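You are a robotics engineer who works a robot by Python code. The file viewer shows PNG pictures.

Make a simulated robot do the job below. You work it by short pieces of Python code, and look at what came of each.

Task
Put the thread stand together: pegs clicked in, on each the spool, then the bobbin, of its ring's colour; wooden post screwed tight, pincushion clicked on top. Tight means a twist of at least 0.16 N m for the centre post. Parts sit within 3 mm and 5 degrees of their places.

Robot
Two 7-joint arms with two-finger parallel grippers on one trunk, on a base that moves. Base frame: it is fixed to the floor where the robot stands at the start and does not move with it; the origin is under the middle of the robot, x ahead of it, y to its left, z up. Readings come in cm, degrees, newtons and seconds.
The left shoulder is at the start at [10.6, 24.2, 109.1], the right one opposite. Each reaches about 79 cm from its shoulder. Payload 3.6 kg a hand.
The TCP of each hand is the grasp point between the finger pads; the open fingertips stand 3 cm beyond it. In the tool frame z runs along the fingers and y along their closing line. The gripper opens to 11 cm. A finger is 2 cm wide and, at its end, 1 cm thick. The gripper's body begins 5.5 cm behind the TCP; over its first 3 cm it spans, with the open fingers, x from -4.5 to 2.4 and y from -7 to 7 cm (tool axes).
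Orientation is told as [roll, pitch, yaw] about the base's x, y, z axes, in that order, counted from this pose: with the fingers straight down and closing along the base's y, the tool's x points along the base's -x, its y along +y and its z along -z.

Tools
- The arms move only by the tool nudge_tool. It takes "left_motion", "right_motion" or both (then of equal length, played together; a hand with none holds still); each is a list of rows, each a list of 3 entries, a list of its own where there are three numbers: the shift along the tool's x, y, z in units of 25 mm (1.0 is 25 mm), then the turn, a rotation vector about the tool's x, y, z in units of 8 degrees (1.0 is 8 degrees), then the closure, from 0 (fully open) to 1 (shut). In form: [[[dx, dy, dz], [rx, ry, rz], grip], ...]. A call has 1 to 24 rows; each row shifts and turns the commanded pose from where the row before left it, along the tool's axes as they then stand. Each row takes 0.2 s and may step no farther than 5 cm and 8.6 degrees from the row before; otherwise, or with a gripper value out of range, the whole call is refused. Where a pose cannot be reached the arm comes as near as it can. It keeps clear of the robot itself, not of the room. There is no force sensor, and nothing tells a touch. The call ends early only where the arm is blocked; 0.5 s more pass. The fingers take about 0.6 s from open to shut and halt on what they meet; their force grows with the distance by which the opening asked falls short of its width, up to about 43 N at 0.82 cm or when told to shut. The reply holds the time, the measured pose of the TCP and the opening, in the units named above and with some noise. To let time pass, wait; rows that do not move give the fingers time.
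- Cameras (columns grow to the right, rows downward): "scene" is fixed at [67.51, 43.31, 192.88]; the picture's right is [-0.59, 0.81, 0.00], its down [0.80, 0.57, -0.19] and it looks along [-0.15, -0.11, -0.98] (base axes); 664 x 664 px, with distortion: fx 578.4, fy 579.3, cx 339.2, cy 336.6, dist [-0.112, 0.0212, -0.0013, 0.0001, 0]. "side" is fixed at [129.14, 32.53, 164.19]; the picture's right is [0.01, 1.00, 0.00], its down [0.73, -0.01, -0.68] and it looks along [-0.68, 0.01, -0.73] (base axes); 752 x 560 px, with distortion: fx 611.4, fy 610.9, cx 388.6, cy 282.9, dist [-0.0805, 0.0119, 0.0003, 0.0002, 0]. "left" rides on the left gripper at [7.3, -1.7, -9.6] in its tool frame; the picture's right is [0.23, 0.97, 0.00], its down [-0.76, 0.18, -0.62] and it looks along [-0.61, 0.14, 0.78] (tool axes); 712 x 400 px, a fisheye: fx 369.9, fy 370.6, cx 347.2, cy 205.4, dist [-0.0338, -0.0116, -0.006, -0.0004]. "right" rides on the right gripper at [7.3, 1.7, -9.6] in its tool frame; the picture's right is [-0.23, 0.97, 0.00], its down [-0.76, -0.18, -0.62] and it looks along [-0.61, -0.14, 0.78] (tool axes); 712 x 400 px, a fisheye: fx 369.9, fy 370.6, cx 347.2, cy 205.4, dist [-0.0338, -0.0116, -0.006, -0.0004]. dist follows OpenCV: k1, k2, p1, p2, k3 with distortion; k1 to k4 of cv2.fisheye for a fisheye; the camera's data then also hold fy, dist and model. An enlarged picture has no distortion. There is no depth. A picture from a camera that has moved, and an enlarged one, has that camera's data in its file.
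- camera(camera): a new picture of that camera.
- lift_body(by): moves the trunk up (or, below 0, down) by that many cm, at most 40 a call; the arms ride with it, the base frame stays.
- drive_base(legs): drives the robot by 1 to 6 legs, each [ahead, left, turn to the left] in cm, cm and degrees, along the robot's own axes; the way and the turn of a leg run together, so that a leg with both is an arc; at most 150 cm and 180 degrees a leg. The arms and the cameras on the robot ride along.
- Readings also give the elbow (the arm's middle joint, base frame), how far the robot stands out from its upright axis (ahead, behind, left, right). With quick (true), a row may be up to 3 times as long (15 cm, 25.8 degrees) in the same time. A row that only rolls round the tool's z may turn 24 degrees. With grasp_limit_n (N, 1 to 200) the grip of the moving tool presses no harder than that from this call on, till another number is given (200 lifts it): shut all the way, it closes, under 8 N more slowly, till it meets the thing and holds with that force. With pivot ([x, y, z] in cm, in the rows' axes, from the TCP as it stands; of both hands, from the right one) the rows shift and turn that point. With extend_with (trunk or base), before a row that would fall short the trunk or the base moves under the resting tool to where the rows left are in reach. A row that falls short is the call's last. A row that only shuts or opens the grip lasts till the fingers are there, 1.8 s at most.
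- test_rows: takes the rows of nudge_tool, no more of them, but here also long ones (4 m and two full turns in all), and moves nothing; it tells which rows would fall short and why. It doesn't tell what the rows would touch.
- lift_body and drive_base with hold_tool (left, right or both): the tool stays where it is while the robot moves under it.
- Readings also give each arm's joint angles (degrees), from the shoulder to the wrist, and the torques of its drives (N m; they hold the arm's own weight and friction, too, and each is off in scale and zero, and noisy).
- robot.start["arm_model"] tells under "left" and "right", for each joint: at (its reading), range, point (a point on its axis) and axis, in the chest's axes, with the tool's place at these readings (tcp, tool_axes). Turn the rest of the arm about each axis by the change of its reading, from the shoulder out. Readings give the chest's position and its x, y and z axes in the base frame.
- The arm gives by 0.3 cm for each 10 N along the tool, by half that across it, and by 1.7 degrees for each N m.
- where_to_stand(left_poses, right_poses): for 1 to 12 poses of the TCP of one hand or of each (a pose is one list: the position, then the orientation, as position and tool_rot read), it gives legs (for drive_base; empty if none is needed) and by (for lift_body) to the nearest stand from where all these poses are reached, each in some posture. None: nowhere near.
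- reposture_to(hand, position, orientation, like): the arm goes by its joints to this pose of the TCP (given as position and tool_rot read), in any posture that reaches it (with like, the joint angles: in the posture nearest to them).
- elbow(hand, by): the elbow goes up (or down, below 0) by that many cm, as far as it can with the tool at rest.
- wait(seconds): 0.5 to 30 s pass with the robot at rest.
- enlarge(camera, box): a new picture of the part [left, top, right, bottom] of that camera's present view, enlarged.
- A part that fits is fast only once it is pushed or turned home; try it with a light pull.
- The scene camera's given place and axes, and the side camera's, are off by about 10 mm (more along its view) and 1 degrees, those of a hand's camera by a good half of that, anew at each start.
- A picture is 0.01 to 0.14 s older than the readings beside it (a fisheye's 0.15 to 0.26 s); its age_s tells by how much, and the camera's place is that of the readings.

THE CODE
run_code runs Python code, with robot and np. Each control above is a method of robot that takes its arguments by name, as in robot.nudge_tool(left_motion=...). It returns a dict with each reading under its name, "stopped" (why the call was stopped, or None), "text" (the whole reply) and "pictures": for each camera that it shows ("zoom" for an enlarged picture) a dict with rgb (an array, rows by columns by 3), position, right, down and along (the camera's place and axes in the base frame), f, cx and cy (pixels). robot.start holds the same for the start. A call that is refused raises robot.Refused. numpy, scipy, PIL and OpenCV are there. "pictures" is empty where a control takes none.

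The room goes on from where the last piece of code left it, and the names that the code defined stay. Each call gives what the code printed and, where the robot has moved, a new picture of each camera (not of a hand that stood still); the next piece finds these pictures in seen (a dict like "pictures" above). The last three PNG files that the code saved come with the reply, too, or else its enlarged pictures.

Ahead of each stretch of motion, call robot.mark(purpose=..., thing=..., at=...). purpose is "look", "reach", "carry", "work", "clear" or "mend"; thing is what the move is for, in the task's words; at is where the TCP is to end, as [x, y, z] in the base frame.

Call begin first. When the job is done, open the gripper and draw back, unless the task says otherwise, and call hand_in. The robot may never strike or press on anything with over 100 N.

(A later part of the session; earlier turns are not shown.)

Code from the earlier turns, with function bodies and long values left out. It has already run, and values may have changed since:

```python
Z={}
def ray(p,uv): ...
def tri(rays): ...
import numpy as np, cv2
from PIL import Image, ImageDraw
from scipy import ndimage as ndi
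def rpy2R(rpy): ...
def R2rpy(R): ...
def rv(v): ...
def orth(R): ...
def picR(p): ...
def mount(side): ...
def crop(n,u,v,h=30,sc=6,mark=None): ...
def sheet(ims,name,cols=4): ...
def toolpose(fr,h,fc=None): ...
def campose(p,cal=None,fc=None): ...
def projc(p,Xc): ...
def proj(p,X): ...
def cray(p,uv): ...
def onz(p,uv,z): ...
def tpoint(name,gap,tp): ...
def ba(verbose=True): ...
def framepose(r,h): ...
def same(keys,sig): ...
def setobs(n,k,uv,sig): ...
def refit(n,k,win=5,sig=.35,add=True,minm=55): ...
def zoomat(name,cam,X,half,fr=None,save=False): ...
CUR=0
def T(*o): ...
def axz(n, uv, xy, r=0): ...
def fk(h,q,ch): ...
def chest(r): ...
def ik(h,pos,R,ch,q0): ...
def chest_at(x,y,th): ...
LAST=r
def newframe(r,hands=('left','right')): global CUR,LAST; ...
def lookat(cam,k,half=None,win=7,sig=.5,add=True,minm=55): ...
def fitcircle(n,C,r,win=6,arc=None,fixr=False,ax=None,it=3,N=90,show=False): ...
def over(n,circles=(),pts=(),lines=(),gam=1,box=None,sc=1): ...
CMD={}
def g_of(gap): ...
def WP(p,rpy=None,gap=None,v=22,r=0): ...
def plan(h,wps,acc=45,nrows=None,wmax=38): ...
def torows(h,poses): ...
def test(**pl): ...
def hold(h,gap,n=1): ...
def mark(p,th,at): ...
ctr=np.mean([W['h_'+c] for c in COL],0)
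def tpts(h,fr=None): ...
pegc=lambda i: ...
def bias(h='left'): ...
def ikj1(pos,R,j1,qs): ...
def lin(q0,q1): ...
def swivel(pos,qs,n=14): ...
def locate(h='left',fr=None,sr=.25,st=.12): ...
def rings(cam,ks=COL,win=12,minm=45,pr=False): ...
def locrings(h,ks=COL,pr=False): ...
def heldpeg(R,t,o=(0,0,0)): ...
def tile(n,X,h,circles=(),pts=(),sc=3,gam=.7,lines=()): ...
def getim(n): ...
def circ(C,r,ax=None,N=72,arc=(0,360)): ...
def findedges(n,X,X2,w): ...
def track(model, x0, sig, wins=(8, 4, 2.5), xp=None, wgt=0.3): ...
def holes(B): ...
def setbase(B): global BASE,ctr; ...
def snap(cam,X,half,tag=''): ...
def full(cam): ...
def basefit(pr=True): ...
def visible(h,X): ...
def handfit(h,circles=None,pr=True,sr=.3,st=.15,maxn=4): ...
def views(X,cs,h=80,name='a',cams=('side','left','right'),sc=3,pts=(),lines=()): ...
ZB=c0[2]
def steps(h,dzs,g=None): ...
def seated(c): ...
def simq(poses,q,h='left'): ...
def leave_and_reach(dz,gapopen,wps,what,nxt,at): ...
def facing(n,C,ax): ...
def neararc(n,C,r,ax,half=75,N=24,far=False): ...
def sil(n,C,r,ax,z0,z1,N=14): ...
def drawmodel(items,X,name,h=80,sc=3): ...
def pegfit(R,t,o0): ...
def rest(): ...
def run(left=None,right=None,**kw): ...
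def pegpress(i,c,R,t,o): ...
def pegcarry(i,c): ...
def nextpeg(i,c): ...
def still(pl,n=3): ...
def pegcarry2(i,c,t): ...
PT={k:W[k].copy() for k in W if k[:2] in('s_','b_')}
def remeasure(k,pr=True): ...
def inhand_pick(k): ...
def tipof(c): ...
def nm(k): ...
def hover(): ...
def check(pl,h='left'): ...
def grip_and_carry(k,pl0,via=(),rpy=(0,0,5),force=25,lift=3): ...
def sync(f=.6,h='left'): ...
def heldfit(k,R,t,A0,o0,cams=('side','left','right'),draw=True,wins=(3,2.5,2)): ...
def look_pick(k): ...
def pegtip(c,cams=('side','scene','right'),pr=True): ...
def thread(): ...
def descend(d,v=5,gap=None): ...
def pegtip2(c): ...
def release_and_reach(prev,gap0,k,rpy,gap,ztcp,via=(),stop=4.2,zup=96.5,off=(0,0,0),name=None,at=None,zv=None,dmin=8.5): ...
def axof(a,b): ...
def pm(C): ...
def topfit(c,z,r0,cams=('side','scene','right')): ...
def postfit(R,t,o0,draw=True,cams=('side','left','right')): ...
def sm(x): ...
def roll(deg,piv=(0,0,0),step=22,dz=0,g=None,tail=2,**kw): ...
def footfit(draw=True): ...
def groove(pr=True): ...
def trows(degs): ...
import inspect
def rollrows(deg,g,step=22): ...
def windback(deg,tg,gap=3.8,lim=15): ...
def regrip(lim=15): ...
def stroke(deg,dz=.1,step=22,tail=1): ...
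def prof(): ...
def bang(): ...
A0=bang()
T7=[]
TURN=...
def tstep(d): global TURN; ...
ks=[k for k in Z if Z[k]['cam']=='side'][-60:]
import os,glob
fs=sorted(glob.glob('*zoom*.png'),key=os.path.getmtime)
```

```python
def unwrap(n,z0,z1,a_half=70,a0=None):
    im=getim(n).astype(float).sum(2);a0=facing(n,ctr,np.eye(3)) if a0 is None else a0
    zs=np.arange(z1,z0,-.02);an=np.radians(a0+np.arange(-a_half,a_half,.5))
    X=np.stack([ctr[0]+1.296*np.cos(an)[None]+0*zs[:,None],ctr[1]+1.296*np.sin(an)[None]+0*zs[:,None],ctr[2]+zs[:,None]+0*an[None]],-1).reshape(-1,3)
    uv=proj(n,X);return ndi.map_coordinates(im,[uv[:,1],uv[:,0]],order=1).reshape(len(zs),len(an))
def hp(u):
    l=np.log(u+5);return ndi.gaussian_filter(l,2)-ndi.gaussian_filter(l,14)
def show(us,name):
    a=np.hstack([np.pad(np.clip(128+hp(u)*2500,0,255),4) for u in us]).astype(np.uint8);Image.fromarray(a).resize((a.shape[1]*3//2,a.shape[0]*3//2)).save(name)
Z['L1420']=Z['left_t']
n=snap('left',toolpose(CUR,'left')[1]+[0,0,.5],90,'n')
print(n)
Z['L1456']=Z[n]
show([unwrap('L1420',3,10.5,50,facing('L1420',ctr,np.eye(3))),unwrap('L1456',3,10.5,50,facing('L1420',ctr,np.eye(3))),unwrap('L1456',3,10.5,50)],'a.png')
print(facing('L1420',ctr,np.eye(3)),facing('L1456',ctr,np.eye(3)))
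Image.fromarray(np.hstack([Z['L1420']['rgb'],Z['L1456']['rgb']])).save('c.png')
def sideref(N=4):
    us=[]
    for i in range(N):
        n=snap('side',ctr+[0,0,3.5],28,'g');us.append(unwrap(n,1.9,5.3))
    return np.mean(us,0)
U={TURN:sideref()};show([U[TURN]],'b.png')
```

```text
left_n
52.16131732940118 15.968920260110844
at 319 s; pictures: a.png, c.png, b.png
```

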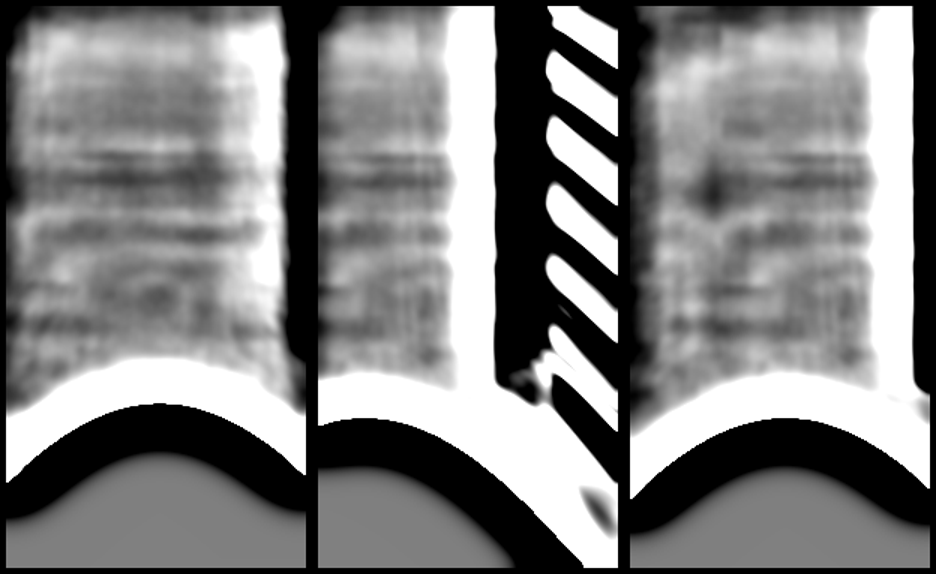

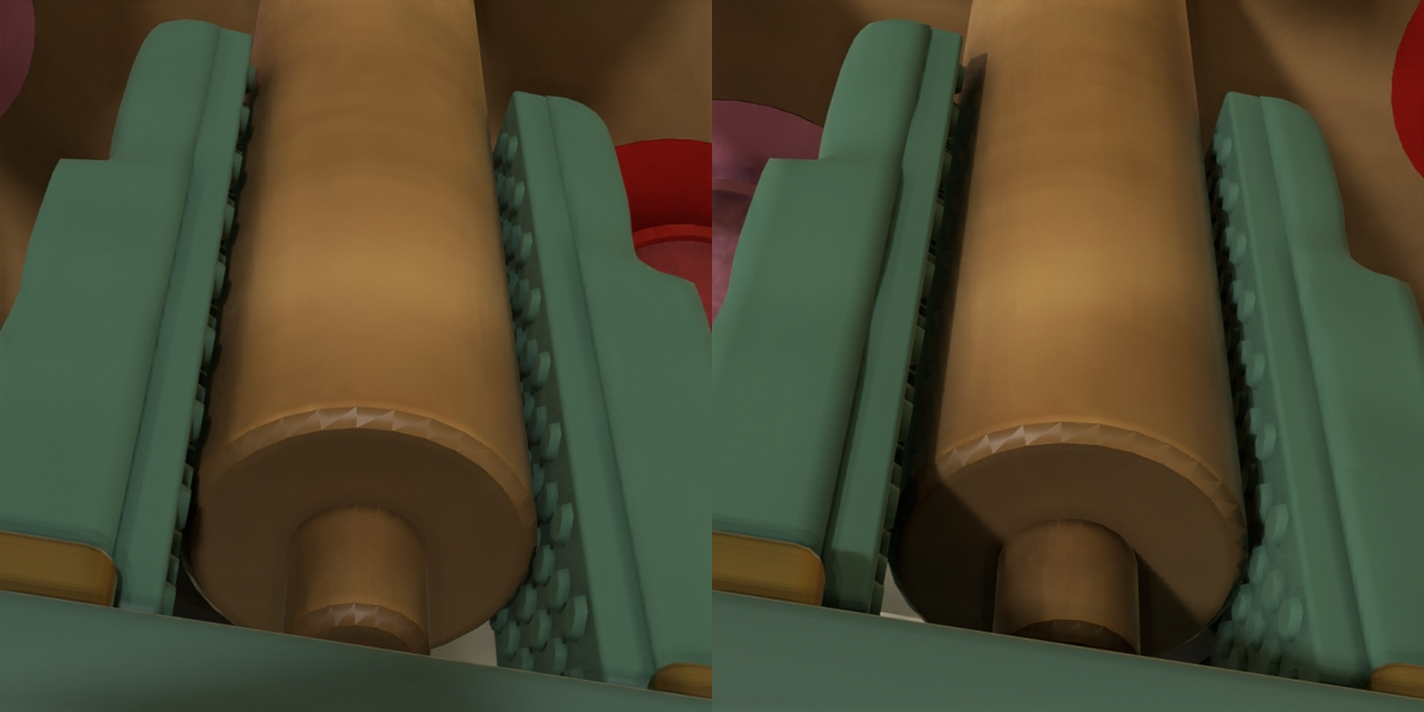

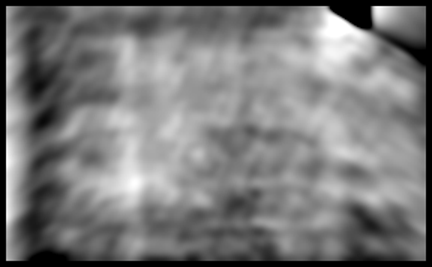

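```python
mark('work','wooden post',CMD['left'][1]-[0,0,.15])
R,t=CMD['left']
r=robot.nudge_tool(left_motion=[[[0,0,0],[0,0,0],1.0],[[0,0,.15/2.5],[0,0,.5],1.0],[[0,0,0],[0,0,.75],1.0],[[0,0,0],[0,0,0],1.0]],grasp_limit_n=21)
CMD['left']=(R@rv([0,0,np.radians(10)]),t+R@np.array([0,0,.15]));newframe(r);TURN+=10
print(r['left_position'],r['left_tool_rot'],r['left_finger_gap'],r['left_joint torques'],CMD['left'][1])
basefit();T7.append((TURN,r['left_joint torques'][6]))
U[TURN]=sideref()
def shift(u0,u1):
    a=hp(u0)[50:150,70:210];b=hp(u1);sc=[]
    for d in range(-60,61):
        c=b[50:150,70+d:210+d];sc.append(np.corrcoef(a.ravel(),c.ravel())[0,1])
    sc=np.array(sc);return (sc.argmax()-60)*.5,round(sc.max(),2),round(sc[60],2)
k=sorted(U);print('post turned',shift(U[k[-2]],U[k[-1]]));show([U[x] for x in k],'b.png')
```

```text
[61.09, 1.35, 91.35] [0.1, -0.2, 174.6] 2.51 [12.75, -1.01, 5.33, -0.41, -0.25, -0.17, -0.18] [61.12072169  1.25442201 91.10000077]
base moved [ 0. -0.] 0.0 {'n': 465, 'of': 493, 'rms': 0.24, 'sd': array([0.006, 0.005, 0.001])}
post turned (np.float64(-0.5), np.float64(0.83), np.float64(0.83))
at 320 s; pictures: scene, left, side, b.png
```

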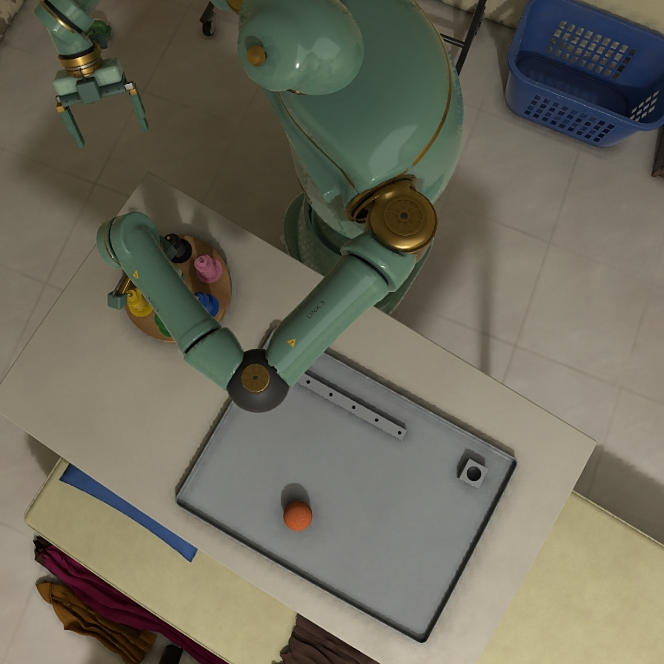

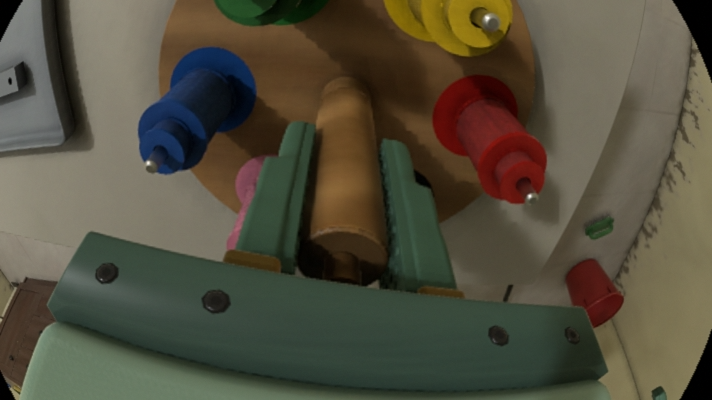

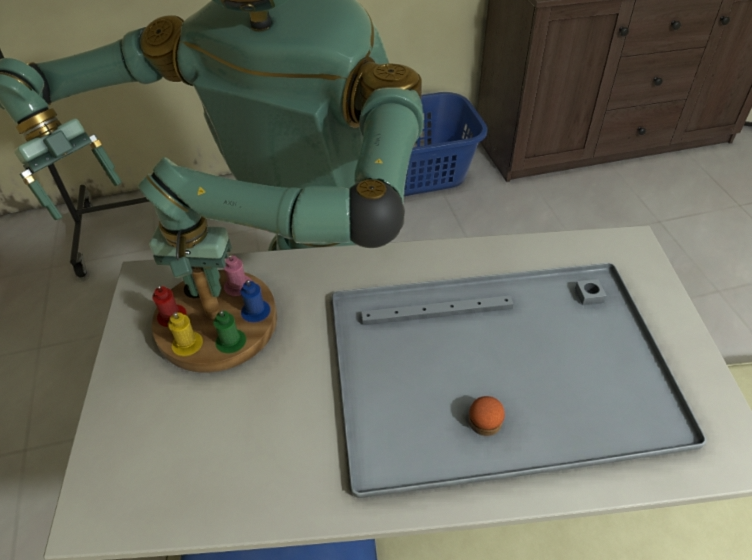

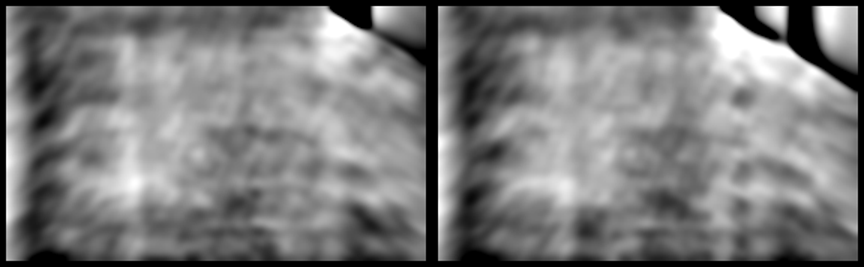

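```python
tq=[LAST['left_joint torques'][6]]
for i in range(2):
    r=rest();tq.append(r['left_joint torques'][6]);print(r['left_tool_rot'],r['left_position'])
print(tq,'twist',.11-np.mean(tq))
CU=np.array([81.45,46.9,82.5])
a=snap('side',CU,32,'cu');b=snap('scene',CU,26,'cu')
Image.fromarray(Z[a]['rgb']).save('a.png');Image.fromarray(Z[b]['rgb']).save('b.png')
print(Z[a]['rgb'].shape,Z[b]['rgb'].shape)
```

```text
[0.1, -0.2, 174.5] [61.09, 1.35, 91.35]
[0.1, -0.2, 174.5] [61.09, 1.35, 91.35]
[-0.18, -0.16, -0.16] twist 0.27666666666666667
(561, 752, 3) (664, 664, 3)
at 321 s; pictures: scene, side, a.png, b.png
```

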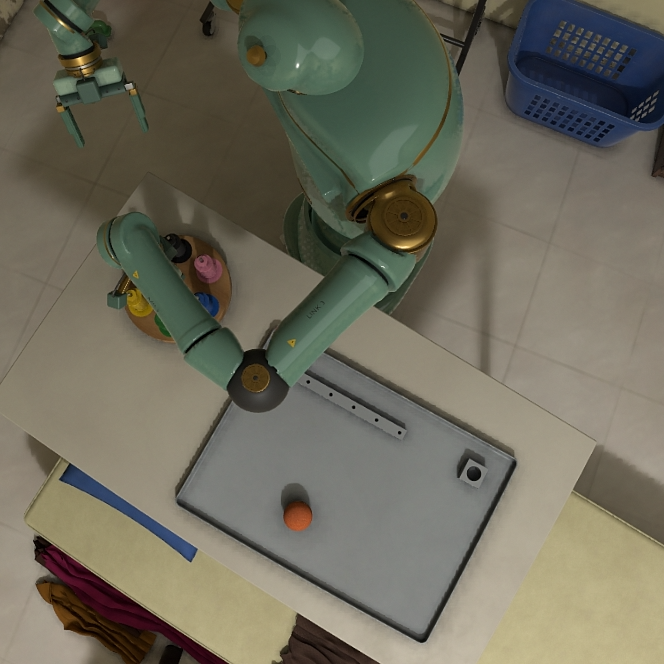

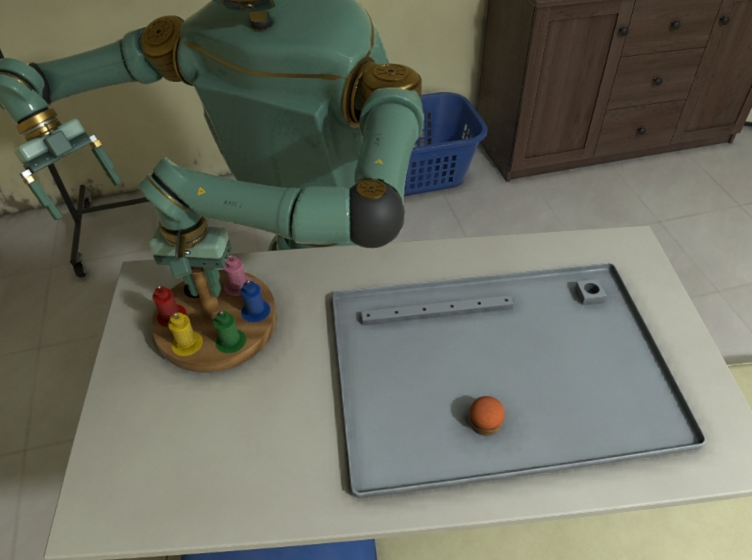

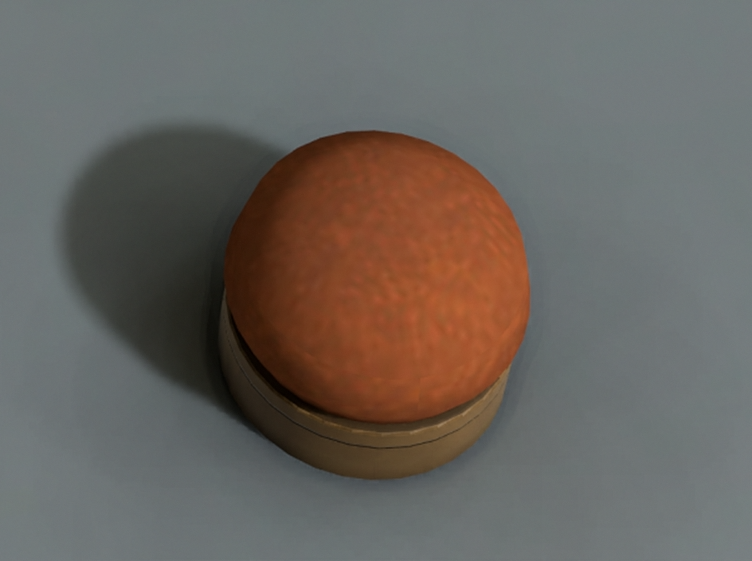

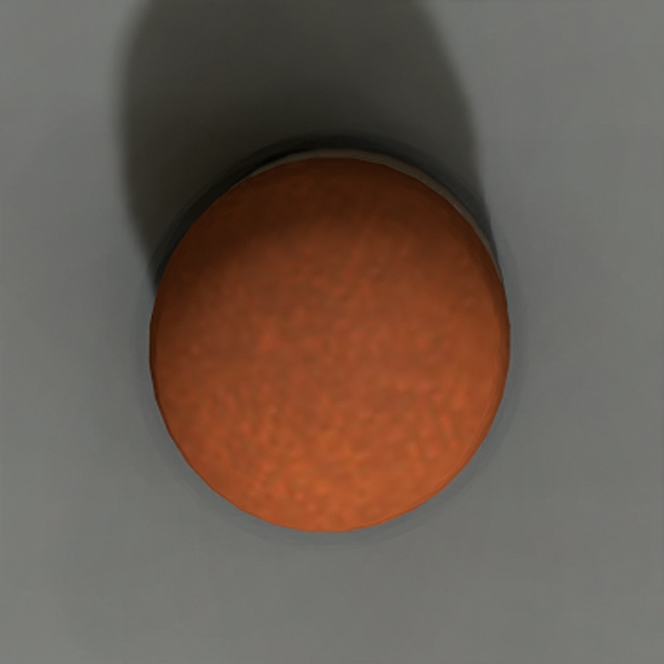

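```python
I3=np.eye(3)
sa,sb='side_cu','scene_cu'
print(sa in Z,sb in Z)
it=neararc(sa,np.array([81.45,46.9,80.37]),2.6,I3,75,10);print(type(it),[type(x) for x in it],[getattr(x,'shape',x) for x in it])
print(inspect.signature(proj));print(PT.keys() if hasattr(PT,'keys') else None)
from scipy.optimize import least_squares
def dome_pts(n):
    im=Z[n]['rgb'].astype(float);m=(im[...,0]-im[...,1])/(im.sum(2)+20)
    m=ndi.gaussian_filter(m,1.)>.11;lab,_=ndi.label(m);m=lab==lab[m.shape[0]//2,m.shape[1]//2];m=ndi.binary_fill_holes(m)
    c=max(cv2.findContours(m.astype(np.uint8),cv2.RETR_EXTERNAL,cv2.CHAIN_APPROX_NONE)[0],key=len)[:,0].astype(float)
    return c[::12]
import cv2
DP={n:dome_pts(n) for n in(sa,sb)}
def rays(n,uv):
    A=np.array([onz(Z[n],u,80.) for u in uv]).reshape(-1,3);B=np.array([onz(Z[n],u,90.) for u in uv]).reshape(-1,3);return A,B
RY={n:rays(n,DP[n]) for n in DP}
def res(x):
    o=[]
    for n in RY:
        A,B=RY[n];S=np.array([1/x[3],1/x[3],1/x[4]]);a=(A-x[:3])*S;d=(B-A)*S;d/=np.linalg.norm(d,axis=1)[:,None]
        o.append((np.linalg.norm(np.cross(a,d),axis=1)-1)*x[3])
    return np.concatenate(o)
f=least_squares(res,[81.45,46.9,83.3,2.7,1.6],loss='soft_l1',f_scale=.03);print('dome',f.x.round(3),np.abs(f.fun).mean())
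for uv,z in(((378,478),80.37),):print(onz(Z[sa],uv,z))
for nme,uv in(('groove',(380,448)),('wood top',(383,433))):
    p0=onz(Z[sa],(378,478),80.37);zs=np.arange(80.4,84,.01);P=np.array([onz(Z[sa],uv,z) for z in zs]).reshape(-1,3)
    rr=np.linalg.norm(P[:,:2]-f.x[:2],axis=1);rb=np.linalg.norm(np.ravel(p0)[:2]-f.x[:2]);print(nme,rb,zs[np.abs(rr-rb).argmin()]-80.37)
```

```text
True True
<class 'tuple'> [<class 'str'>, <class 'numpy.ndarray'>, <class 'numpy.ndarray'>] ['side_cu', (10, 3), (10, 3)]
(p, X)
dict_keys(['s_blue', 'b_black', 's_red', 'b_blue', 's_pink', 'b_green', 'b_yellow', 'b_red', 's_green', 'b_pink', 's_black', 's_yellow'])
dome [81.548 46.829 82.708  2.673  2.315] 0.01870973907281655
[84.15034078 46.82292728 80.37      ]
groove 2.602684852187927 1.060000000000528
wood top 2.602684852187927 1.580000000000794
at 321 s; pictures: none, as the robot has not moved
```

```python
DOME=f.x.copy();CUxy=np.array([81.55,46.83,80.37])
POST=np.r_[ctr[:2],95.2]
release_and_reach('wooden post',4.2,None,(0,0,-140),7.4,83.9,zup=100.5,name='pincushion',at=CUxy,stop=4.4,zv=94)
print(LAST['left_joint angles'],LAST['left_joint torques'])
```

```text
rows 18 margins [53. 48. 57. 31. 19. 40. 92.] end [ 101.   82.  -90.   83.  124. -106.  -80.] elbow [ 54.  57. 109.] arm axis to post top 16.2
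left t 325.4 pos [81.34 46.78 88.15] err [-0.21 -0.05 -0.15] rpy [ 1.000e-01 -0.000e+00 -1.398e+02] gap 7.34 q [98.0, 82.8, -85.8, 83.8, 123.4, -106.8, -78.9] tq [9.37, 1.47, 6.55, 0.59, 0.16, 0.18, 0.16]
[54.28, 57.11, 108.12]
base moved [-0.001 -0.001] -0.01 {'n': 604, 'of': 621, 'rms': 0.23, 'sd': array([0.004, 0.005, 0.001])}
[98.0, 82.8, -85.8, 83.8, 123.4, -106.8, -78.9] [9.37, 1.47, 6.55, 0.59, 0.16, 0.18, 0.16]
at 325 s; pictures: scene, left, side, 1379_zoom.png, 1380_zoom.png
```

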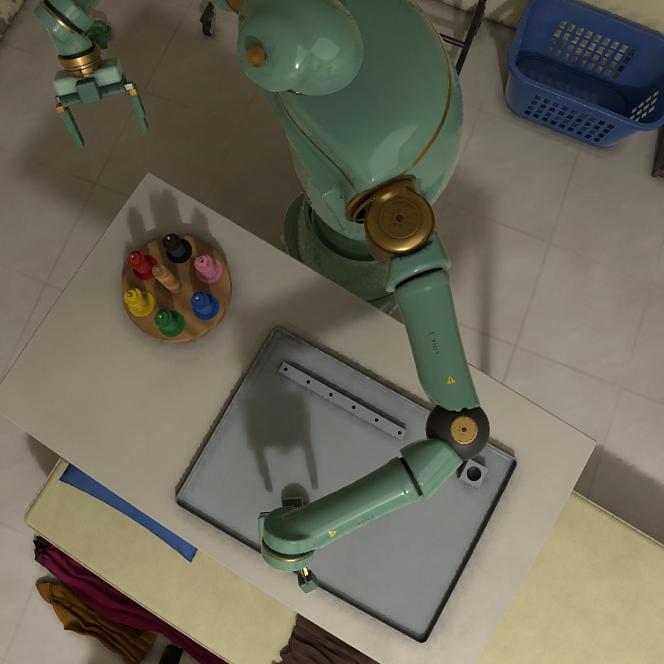

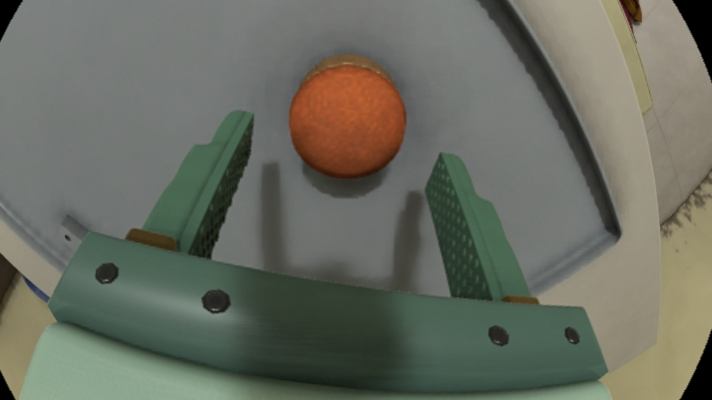

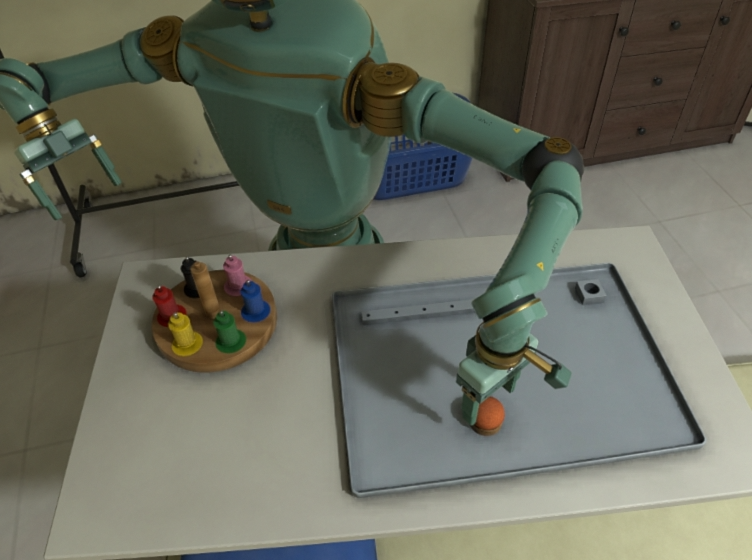

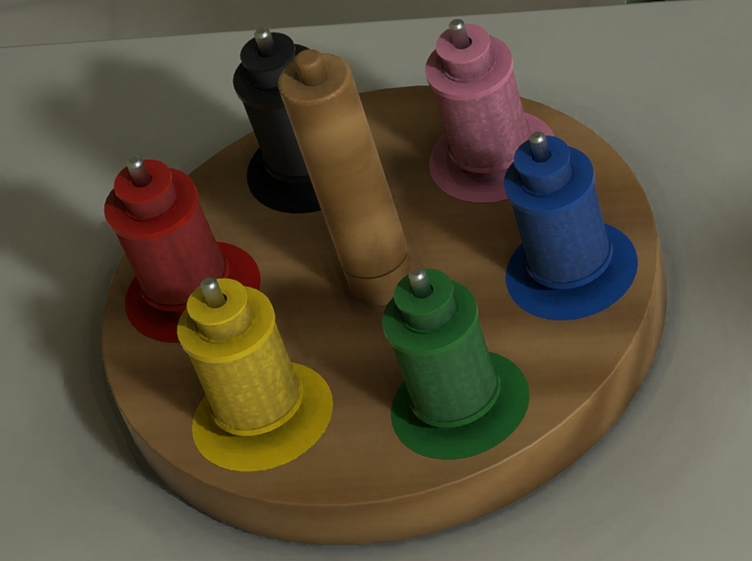

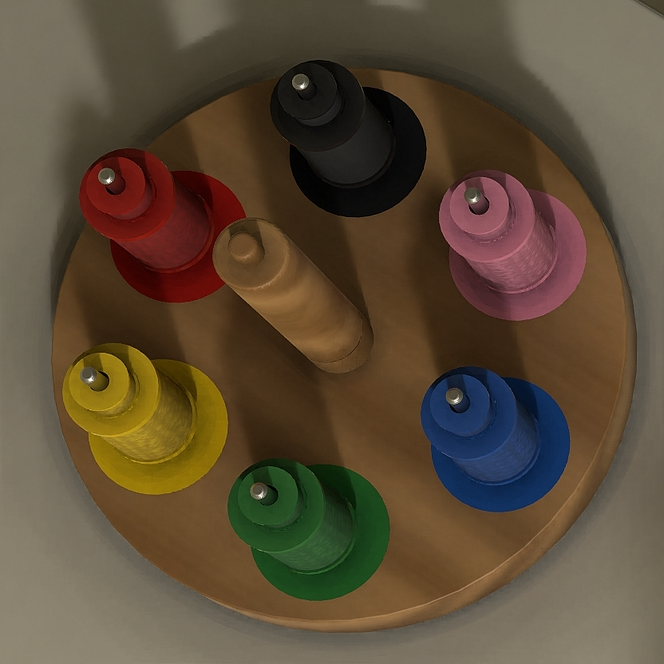

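```python
handfit('right')
nl=snap('left',DOME[:3],80,'cu');ns=snap('side',DOME[:3],32,'cu2')
DP[nl]=dome_pts(nl);RY[nl]=rays(nl,DP[nl])
sv=dict(RY)
f=least_squares(res,DOME,loss='soft_l1',f_scale=.03);print('dome all',f.x.round(3),np.abs(f.fun).mean())
RY={nl:sv[nl]}
f2=least_squares(lambda x:res(np.r_[x,DOME[2:]]),DOME[:2],loss='soft_l1',f_scale=.03);print('left only',f2.x.round(3),np.abs(f2.fun).mean())
f3=least_squares(lambda x:res(np.r_[x,DOME[3:]]),DOME[:3],loss='soft_l1',f_scale=.03);print('left only xyz',f3.x.round(3),np.abs(f3.fun).mean())
RY=sv
print('tool',toolpose(CUR,'left')[1],CMD['left'][1])
def cmodel(x):
    B=np.r_[x[:2],80.37+x[2]];return [neararc(n,B,x[3],I3,50,30) for n in(nl,sa)]+[neararc(n,B+[0,0,x[4]],x[3],I3,45,30) for n in(nl,sa)]
x,info=track(cmodel,np.array([81.55,46.83,0,2.6,1.06]),[.2,.2,.1,.05,.1],wins=(8,4,2.5));print(x.round(3),info)
drawmodel(cmodel(x),np.r_[x[:2],82],'a',h=300,sc=1)
PTOP=np.r_[ctr[:2],ZB+11.45]
nn=[snap('side',PTOP,16,'pt'),snap('scene',PTOP,14,'pt'),snap('right',PTOP,25,'pt')]
def pmodel(x):
    B=PTOP+x[:3];it=[]
    for n in nn:
        it+=sil(n,B,1.296,I3,-2.2,-.3,14)
    it+=sil(nn[2],B,.49,I3,.15,.8,10)+[neararc(n,B-[0,0,.05],1.27,I3,70,24,far=True) for n in nn[:2]]
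    return it
x,info=track(pmodel,np.zeros(3),[.2,.2,.1],wins=(10,5,3));print('post top - ctr',x.round(3),info)
drawmodel(pmodel(x),PTOP,'b',h=220,sc=1)
```

```text
right fit [ 45.967 -22.023  99.436] [ -0.06 -32.16  50.03] corr [ 0.07 -0.03  0.06] [-0.06  0.   -0.05] 312 394 0.48 [0.036 0.034 0.038]
dome all [81.529 46.831 82.73   2.665  2.281] 0.0239878673738398
left only [81.498 46.829] 0.020992547345662547
left only xyz [81.473 46.797 82.622] 0.01733246446751175
tool [81.33711722 46.7838239  88.15403114] [81.55 46.83 88.3 ]
[ 8.1475e+01  4.6796e+01 -8.1000e-02  2.5980e+00  1.1310e+00] {'n': 74, 'of': 89, 'rms': 0.46, 'sd': array([0.012, 0.011, 0.046, 0.02 , 0.023])}
post top - ctr [-0.015 -0.016  0.   ] {'n': 114, 'of': 143, 'rms': 0.54, 'sd': array([0.005, 0.007, 0.018])}
at 325 s; pictures: a.png, b.png
```

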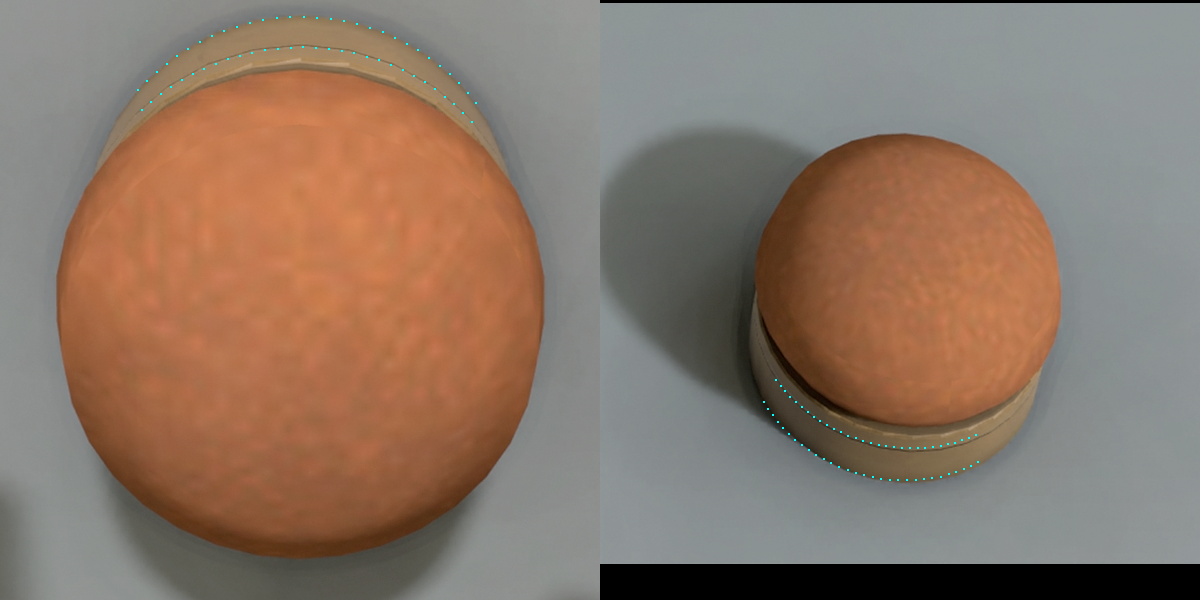

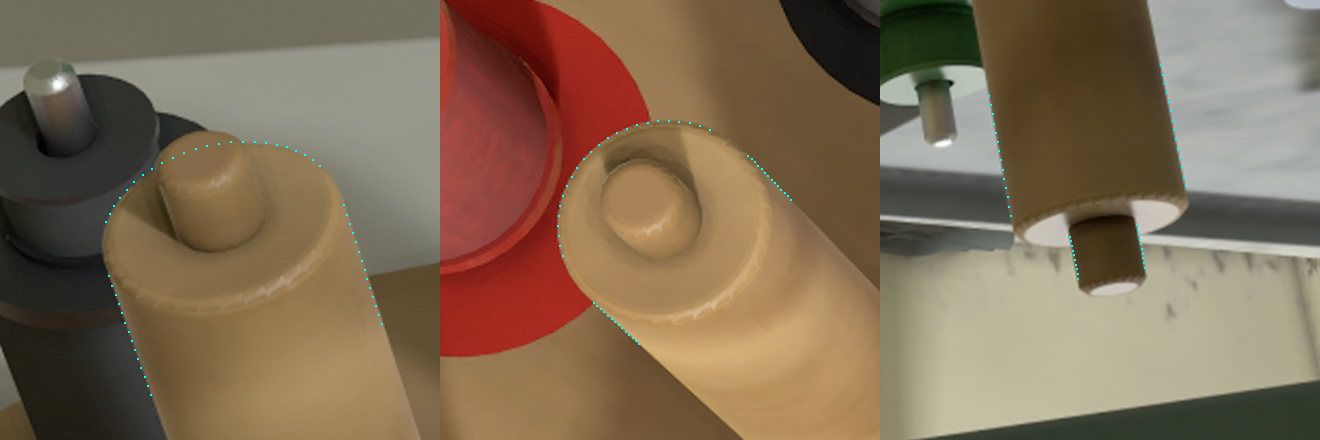

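```python
PTOP=PTOP+x[:3]
mark('reach','pincushion',[81.55,46.82,83.95])
pl=plan('left',[WP([81.56,46.82,87.4],v=6),WP([81.56,46.82,83.95],None,6.6,v=6)]);check(pl)
run(pl+[pl[-1]],quiet=True)
print(toolpose(CUR,'left')[1])
R,t=CMD['left'];r=run([(R,t,1.0)],grasp_limit_n=30)
r=rest() if False else r
def cfit(o0,cams=('left','side'),draw=True,free_tilt=True):
    R,t=toolpose(CUR,'left')[:2];X=t+R@(o0-[0,0,2]);ns=[snap(c,X,{'side':32,'left':105,'right':50}[c],'ch') for c in cams]
    return ns
ns=cfit(np.array([0,0,3.55]))
Image.fromarray(Z[ns[0]]['rgb']).save('a.png');Image.fromarray(Z[ns[1]]['rgb']).save('b.png')
```

```text
rows 4 margins [73. 65. 59. 61. 42. 60. 88.] end [ 93.  82. -88.  82. 119. -97. -84.] elbow [ 55.  57. 108.] arm axis to post top 43.2
[81.39964699 46.80554021 83.91379853]
left t 327.8 pos [81.36 46.8  83.85] err [-0.2  -0.02 -0.1 ] rpy [ 1.000e-01 -2.000e-01 -1.398e+02] gap 5.25 q [92.5, 82.0, -87.1, 82.6, 119.3, -97.3, -83.7] tq [9.46, 2.7, 6.78, 0.0, 0.22, 0.05, 0.18]
at 328 s; pictures: scene, left, side, a.png, b.png
```

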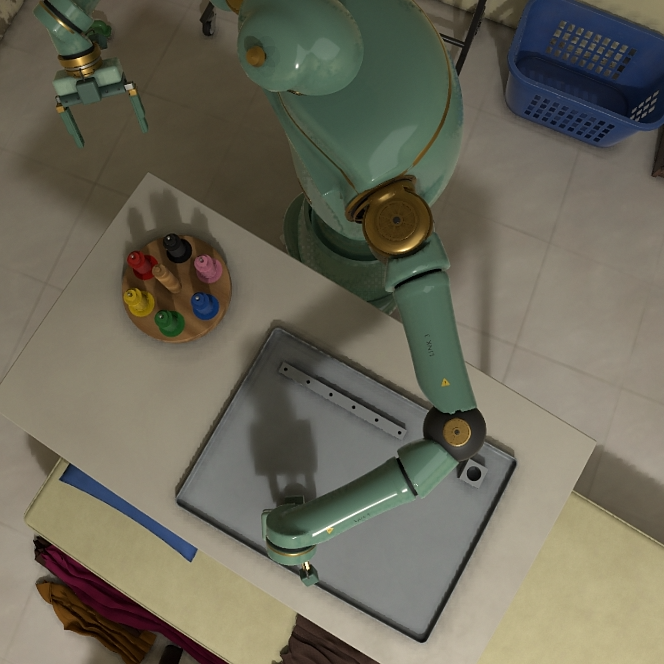

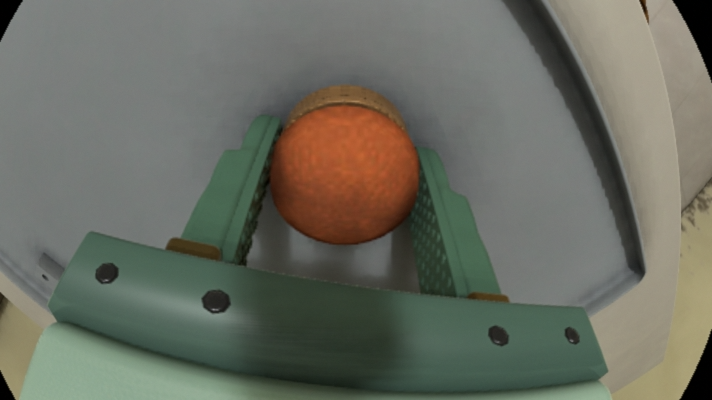

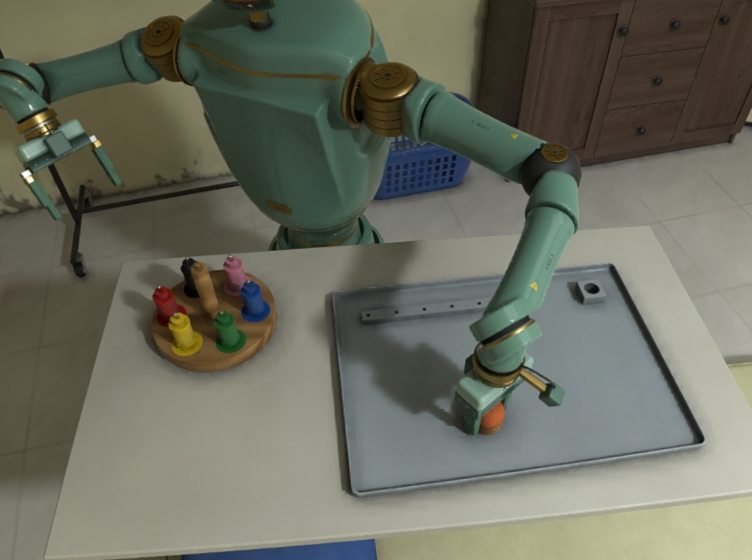

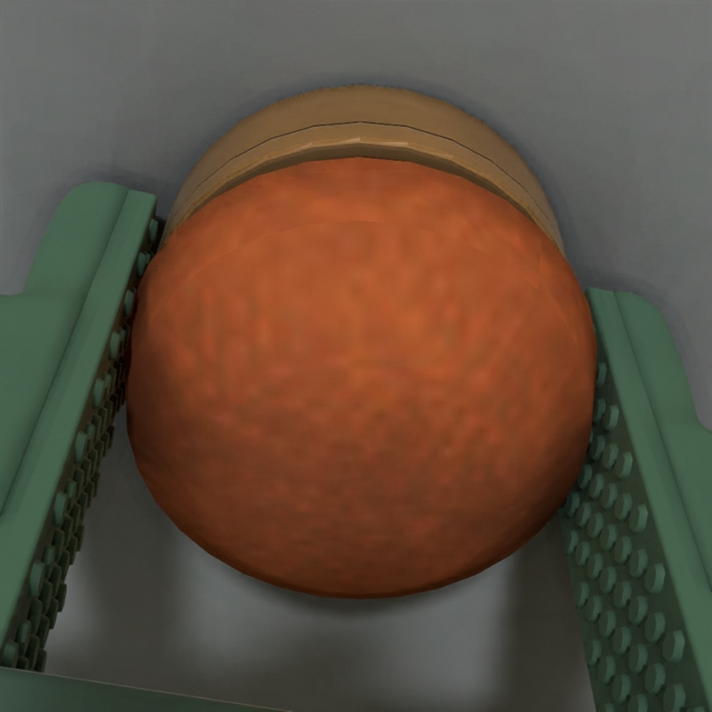

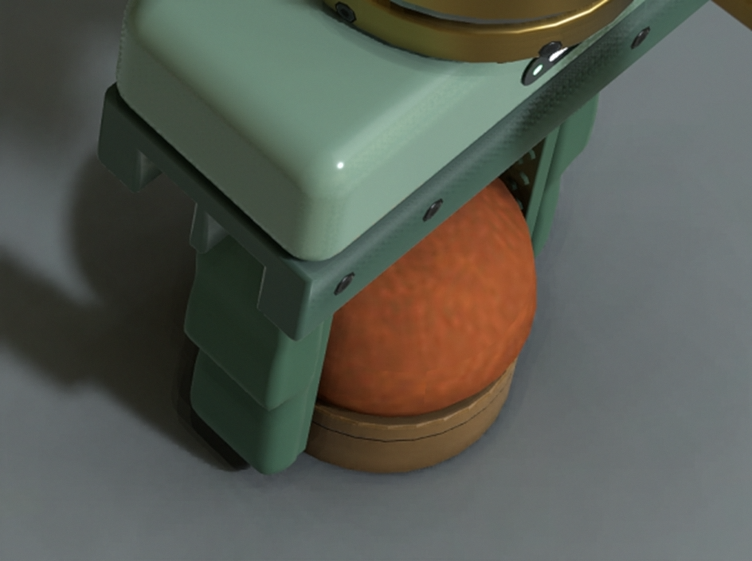

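```python
def cushfit(R,t,o0,cams=('left','side'),draw=True,tilt=.01):
    X=t+R@(o0-[0,0,2]);ns=[snap(c,X,{'side':32,'left':105,'right':45}[c],'ch') for c in cams]
    def geo(x):return R@rv([x[3],x[4],0])@np.diag([1,-1,-1]),t+R@(o0+x[:3])
    def model(x):
        ax,B=geo(x);it=[]
        for n in ns:
            hf=55 if Z[n]['cam']=='left' else 40
            it+=[neararc(n,B,2.598,ax,hf,36),neararc(n,B+ax[:,2]*1.12,2.598,ax,hf,36)]
            if Z[n]['cam']=='left':
                # outline of the dome
                C=B+ax[:,2]*2.34;cam=np.array(onz(Z[n],(356,356),200.)).ravel()
                P=Z[n].get('_c');
                if P is None:
                    A,Bb=rays(n,np.array([[100.,100],[600,600]]));d=Bb-A;w=np.linalg.lstsq(np.c_[d[0],-d[1]],A[1]-A[0],rcond=None)[0];P=A[0]+w[0]*d[0];Z[n]['_c']=P
                S=np.array([2.665,2.665,2.28]);p=ax.T@(P-C)/S;L=np.linalg.norm(p);e=p/L;u=np.cross(e,[0,0,1]);u/=np.linalg.norm(u);v=np.cross(e,u)
                an=np.radians(np.r_[np.linspace(20,160,20),np.linspace(200,340,20)]);rr=np.sqrt(1-1/L**2)
                q=e/L+rr*(np.cos(an)[:,None]*u+np.sin(an)[:,None]*v);q2=e/L+rr*(np.cos(an+.02)[:,None]*u+np.sin(an+.02)[:,None]*v)
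                Xq=C+(q*S)@ax.T;Xq2=C+(q2*S)@ax.T
                it.append((n,Xq,(Xq2-Xq)/np.linalg.norm(Xq2-Xq,axis=1)[:,None]))
        return it
    x,info=track(model,np.zeros(5),[.2,.2,.15,.004,tilt],wins=(12,6,3,2.5));ax,B=geo(x)
    print('bottom in tool',(o0+x[:3]).round(3),'tilt',np.degrees(x[3:]).round(2),'axis',np.degrees(ax[:2,2]).round(2),'B',B.round(3),'B-top',(B-PTOP).round(3),info['n'],info['of'],info['rms'],info['sd'])
    if draw:drawmodel(model(x),B+[0,0,2],'a',h=340,sc=.8)
    return ax,B,o0+x[:3]
it=neararc(sa,np.array([81.45,46.9,80.37]),2.6,I3,75,10);print(it[1][:2],it[2][:2])
R,t=toolpose(CUR,'left')[:2]
ax,B,OC=cushfit(R,t,np.array([.1,0,3.52]))
```

```text
[[81.36207491 44.30148712 80.37      ]
 [82.03761551 44.36727261 80.37      ]] [[81.388064   44.30073781 80.37      ]
 [82.06291298 44.37327531 80.37      ]]
bottom in tool [ 0.059 -0.006  3.531] tilt [-0.01  0.18] axis [-0.1  0.1] B [81.398 46.829 80.319] B-top [ 20.253  45.552 -13.892] 98 122 0.51 [0.011 0.007 0.025 0.003 0.005]
at 328 s; pictures: a.png
```

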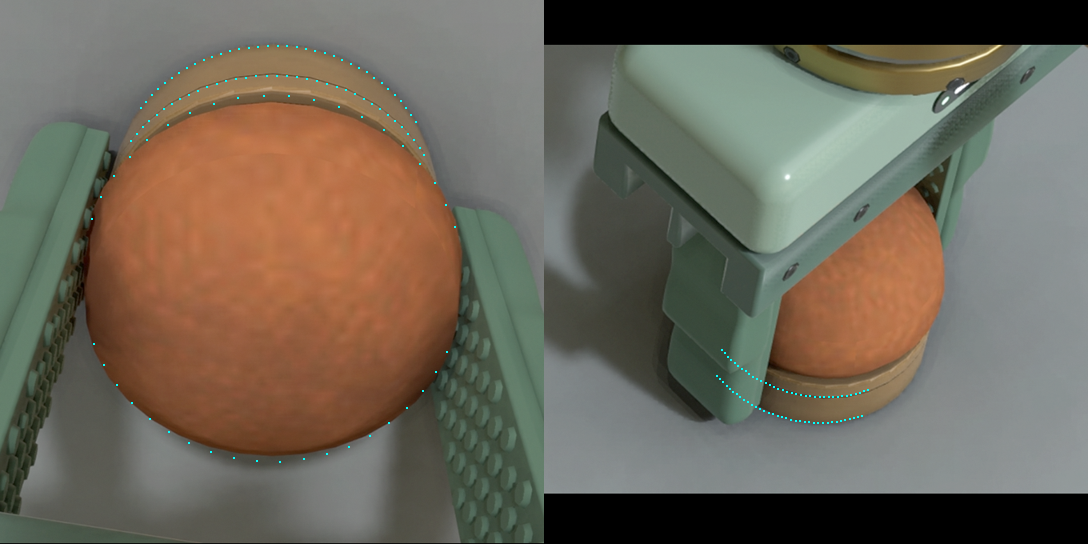

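```python
Z['Lref']=dict(Z['left_ch']);Lref=getim('left_ch').copy()
def cushfit(R,t,o0,cams=('left','side'),draw=True,tilt=.01):
    X=t+R@(o0-[0,0,2]);ns=[snap(c,X,{'side':32,'left':105,'right':45}[c],'ch') for c in cams]
    def geo(x):return R@rv([x[3],x[4],0])@np.diag([1,-1,-1]),t+R@(o0+x[:3])
    def model(x):
        ax,B=geo(x);it=[]
        for n in ns:
            c=Z[n]['cam'];hf={'left':55,'side':40,'right':60}[c]
            it+=[neararc(n,B,2.598,ax,hf,36)]
            if c!='right':it+=[neararc(n,B+ax[:,2]*1.12,2.598,ax,hf,36)]
        return it
    x,info=track(model,np.zeros(5),[.2,.2,.15,.004,tilt],wins=(12,6,3,2.5));ax,B=geo(x)
    print('bottom in tool',(o0+x[:3]).round(3),'tilt',np.degrees(x[3:]).round(2),'axis',np.degrees(ax[:2,2]).round(2),'B-top',(B-PTOP).round(3),info['n'],info['of'],info['rms'],info['sd'])
    if draw:drawmodel(model(x),B+[0,0,1],'a',h=300,sc=.8)
    return ax,B,o0+x[:3]
R,t=CMD['left'];tg=PTOP+[0,0,1.9]-R@OC;print(tg)
mark('carry','pincushion',PTOP-R@OC)
pl=plan('left',[WP([t[0],t[1],t[2]+1.2],v=8),WP([t[0],t[1],94],r=6),WP([tg[0]+4,tg[1]+10,103],r=8),WP([tg[0],tg[1],103],r=2),WP(tg,v=7)])
check(pl);print(np.array([p[1] for p in pl]).round(1))
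```

```text
[61.10288657  1.23379897 99.6412642 ]
rows 17 margins [48. 48. 58. 32. 15. 36. 89.] end [ 118.   25.  -89.  102.  142. -116.    2.] elbow [ 65.  30. 116.] arm axis to post top 23.4
[[ 81.6  46.8  85.2]
 [ 81.6  46.8  87.8]
 [ 81.2  46.1  91.7]
 [ 80.   43.3  94.7]
 [ 78.2  39.6  95.8]
 [ 76.5  35.8  96.8]
 [ 74.7  32.   97.8]
 [ 72.9  28.2  98.7]
 [ 71.2  24.4  99.7]
 [ 69.4  20.6 100.6]
 [ 67.7  16.7 101.6]
 [ 65.9  12.9 102.4]
 [ 64.2   9.  102.9]
 [ 62.6   5.  103. ]
 [ 61.3   1.7 102.5]
 [ 61.1   1.2 100.7]
 [ 61.1   1.2  99.6]]
at 328 s; pictures: none, as the robot has not moved
```

```python
run(still(pl,3))
basefit();handfit('right');o=handfit('left');print(type(o))
R,t=toolpose(CUR,'left')[:2];print(t,R2rpy(R))
ax,B,OC2=cushfit(R,t,OC,cams=('left','side','right'))
n=snap('right',PTOP+[0,0,1],36,'v');Image.fromarray(Z[n]['rgb'][::-1,::-1]).save('b.png')
```

```text
left t 331.9 pos [60.99  1.31 99.79] err [-0.12  0.08  0.15] rpy [   0.2   -0.2 -139.8] gap 5.25 q [119.6, 25.5, -90.2, 103.2, 142.4, -113.6, 1.5] tq [14.59, 0.29, 6.39, -1.4, 0.23, 0.07, 0.11]
base moved [0.002 0.002] 0.01 {'n': 451, 'of': 480, 'rms': 0.25, 'sd': array([0.006, 0.006, 0.001])}
right fit [ 45.954 -22.05   99.43 ] [ -0.07 -32.2   50.04] corr [ 0.08 -0.06  0.07] [-0.09  0.   -0.03] 321 400 0.5 [0.036 0.033 0.037]
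left fit [61.024  1.38  99.77 ] [ 1.3000e-01 -1.2000e-01 -1.3979e+02] corr [ 0.12 -0.01  0.06] [ 0.04  0.07 -0.02] 165 209 0.33 [0.072 0.075 0.038]
<class 'tuple'>
[61.0242707   1.37960695 99.76950773] [ 1.25279117e-01 -1.21350479e-01 -1.39788551e+02]
bottom in tool [0.041 0.005 3.572] tilt [-0.05 -0.16] axis [0.11 0.31] B-top [-0.087  0.115  1.987] 100 158 0.48 [0.008 0.008 0.007 0.003 0.003]
at 332 s; pictures: scene, left, side, a.png, b.png
```

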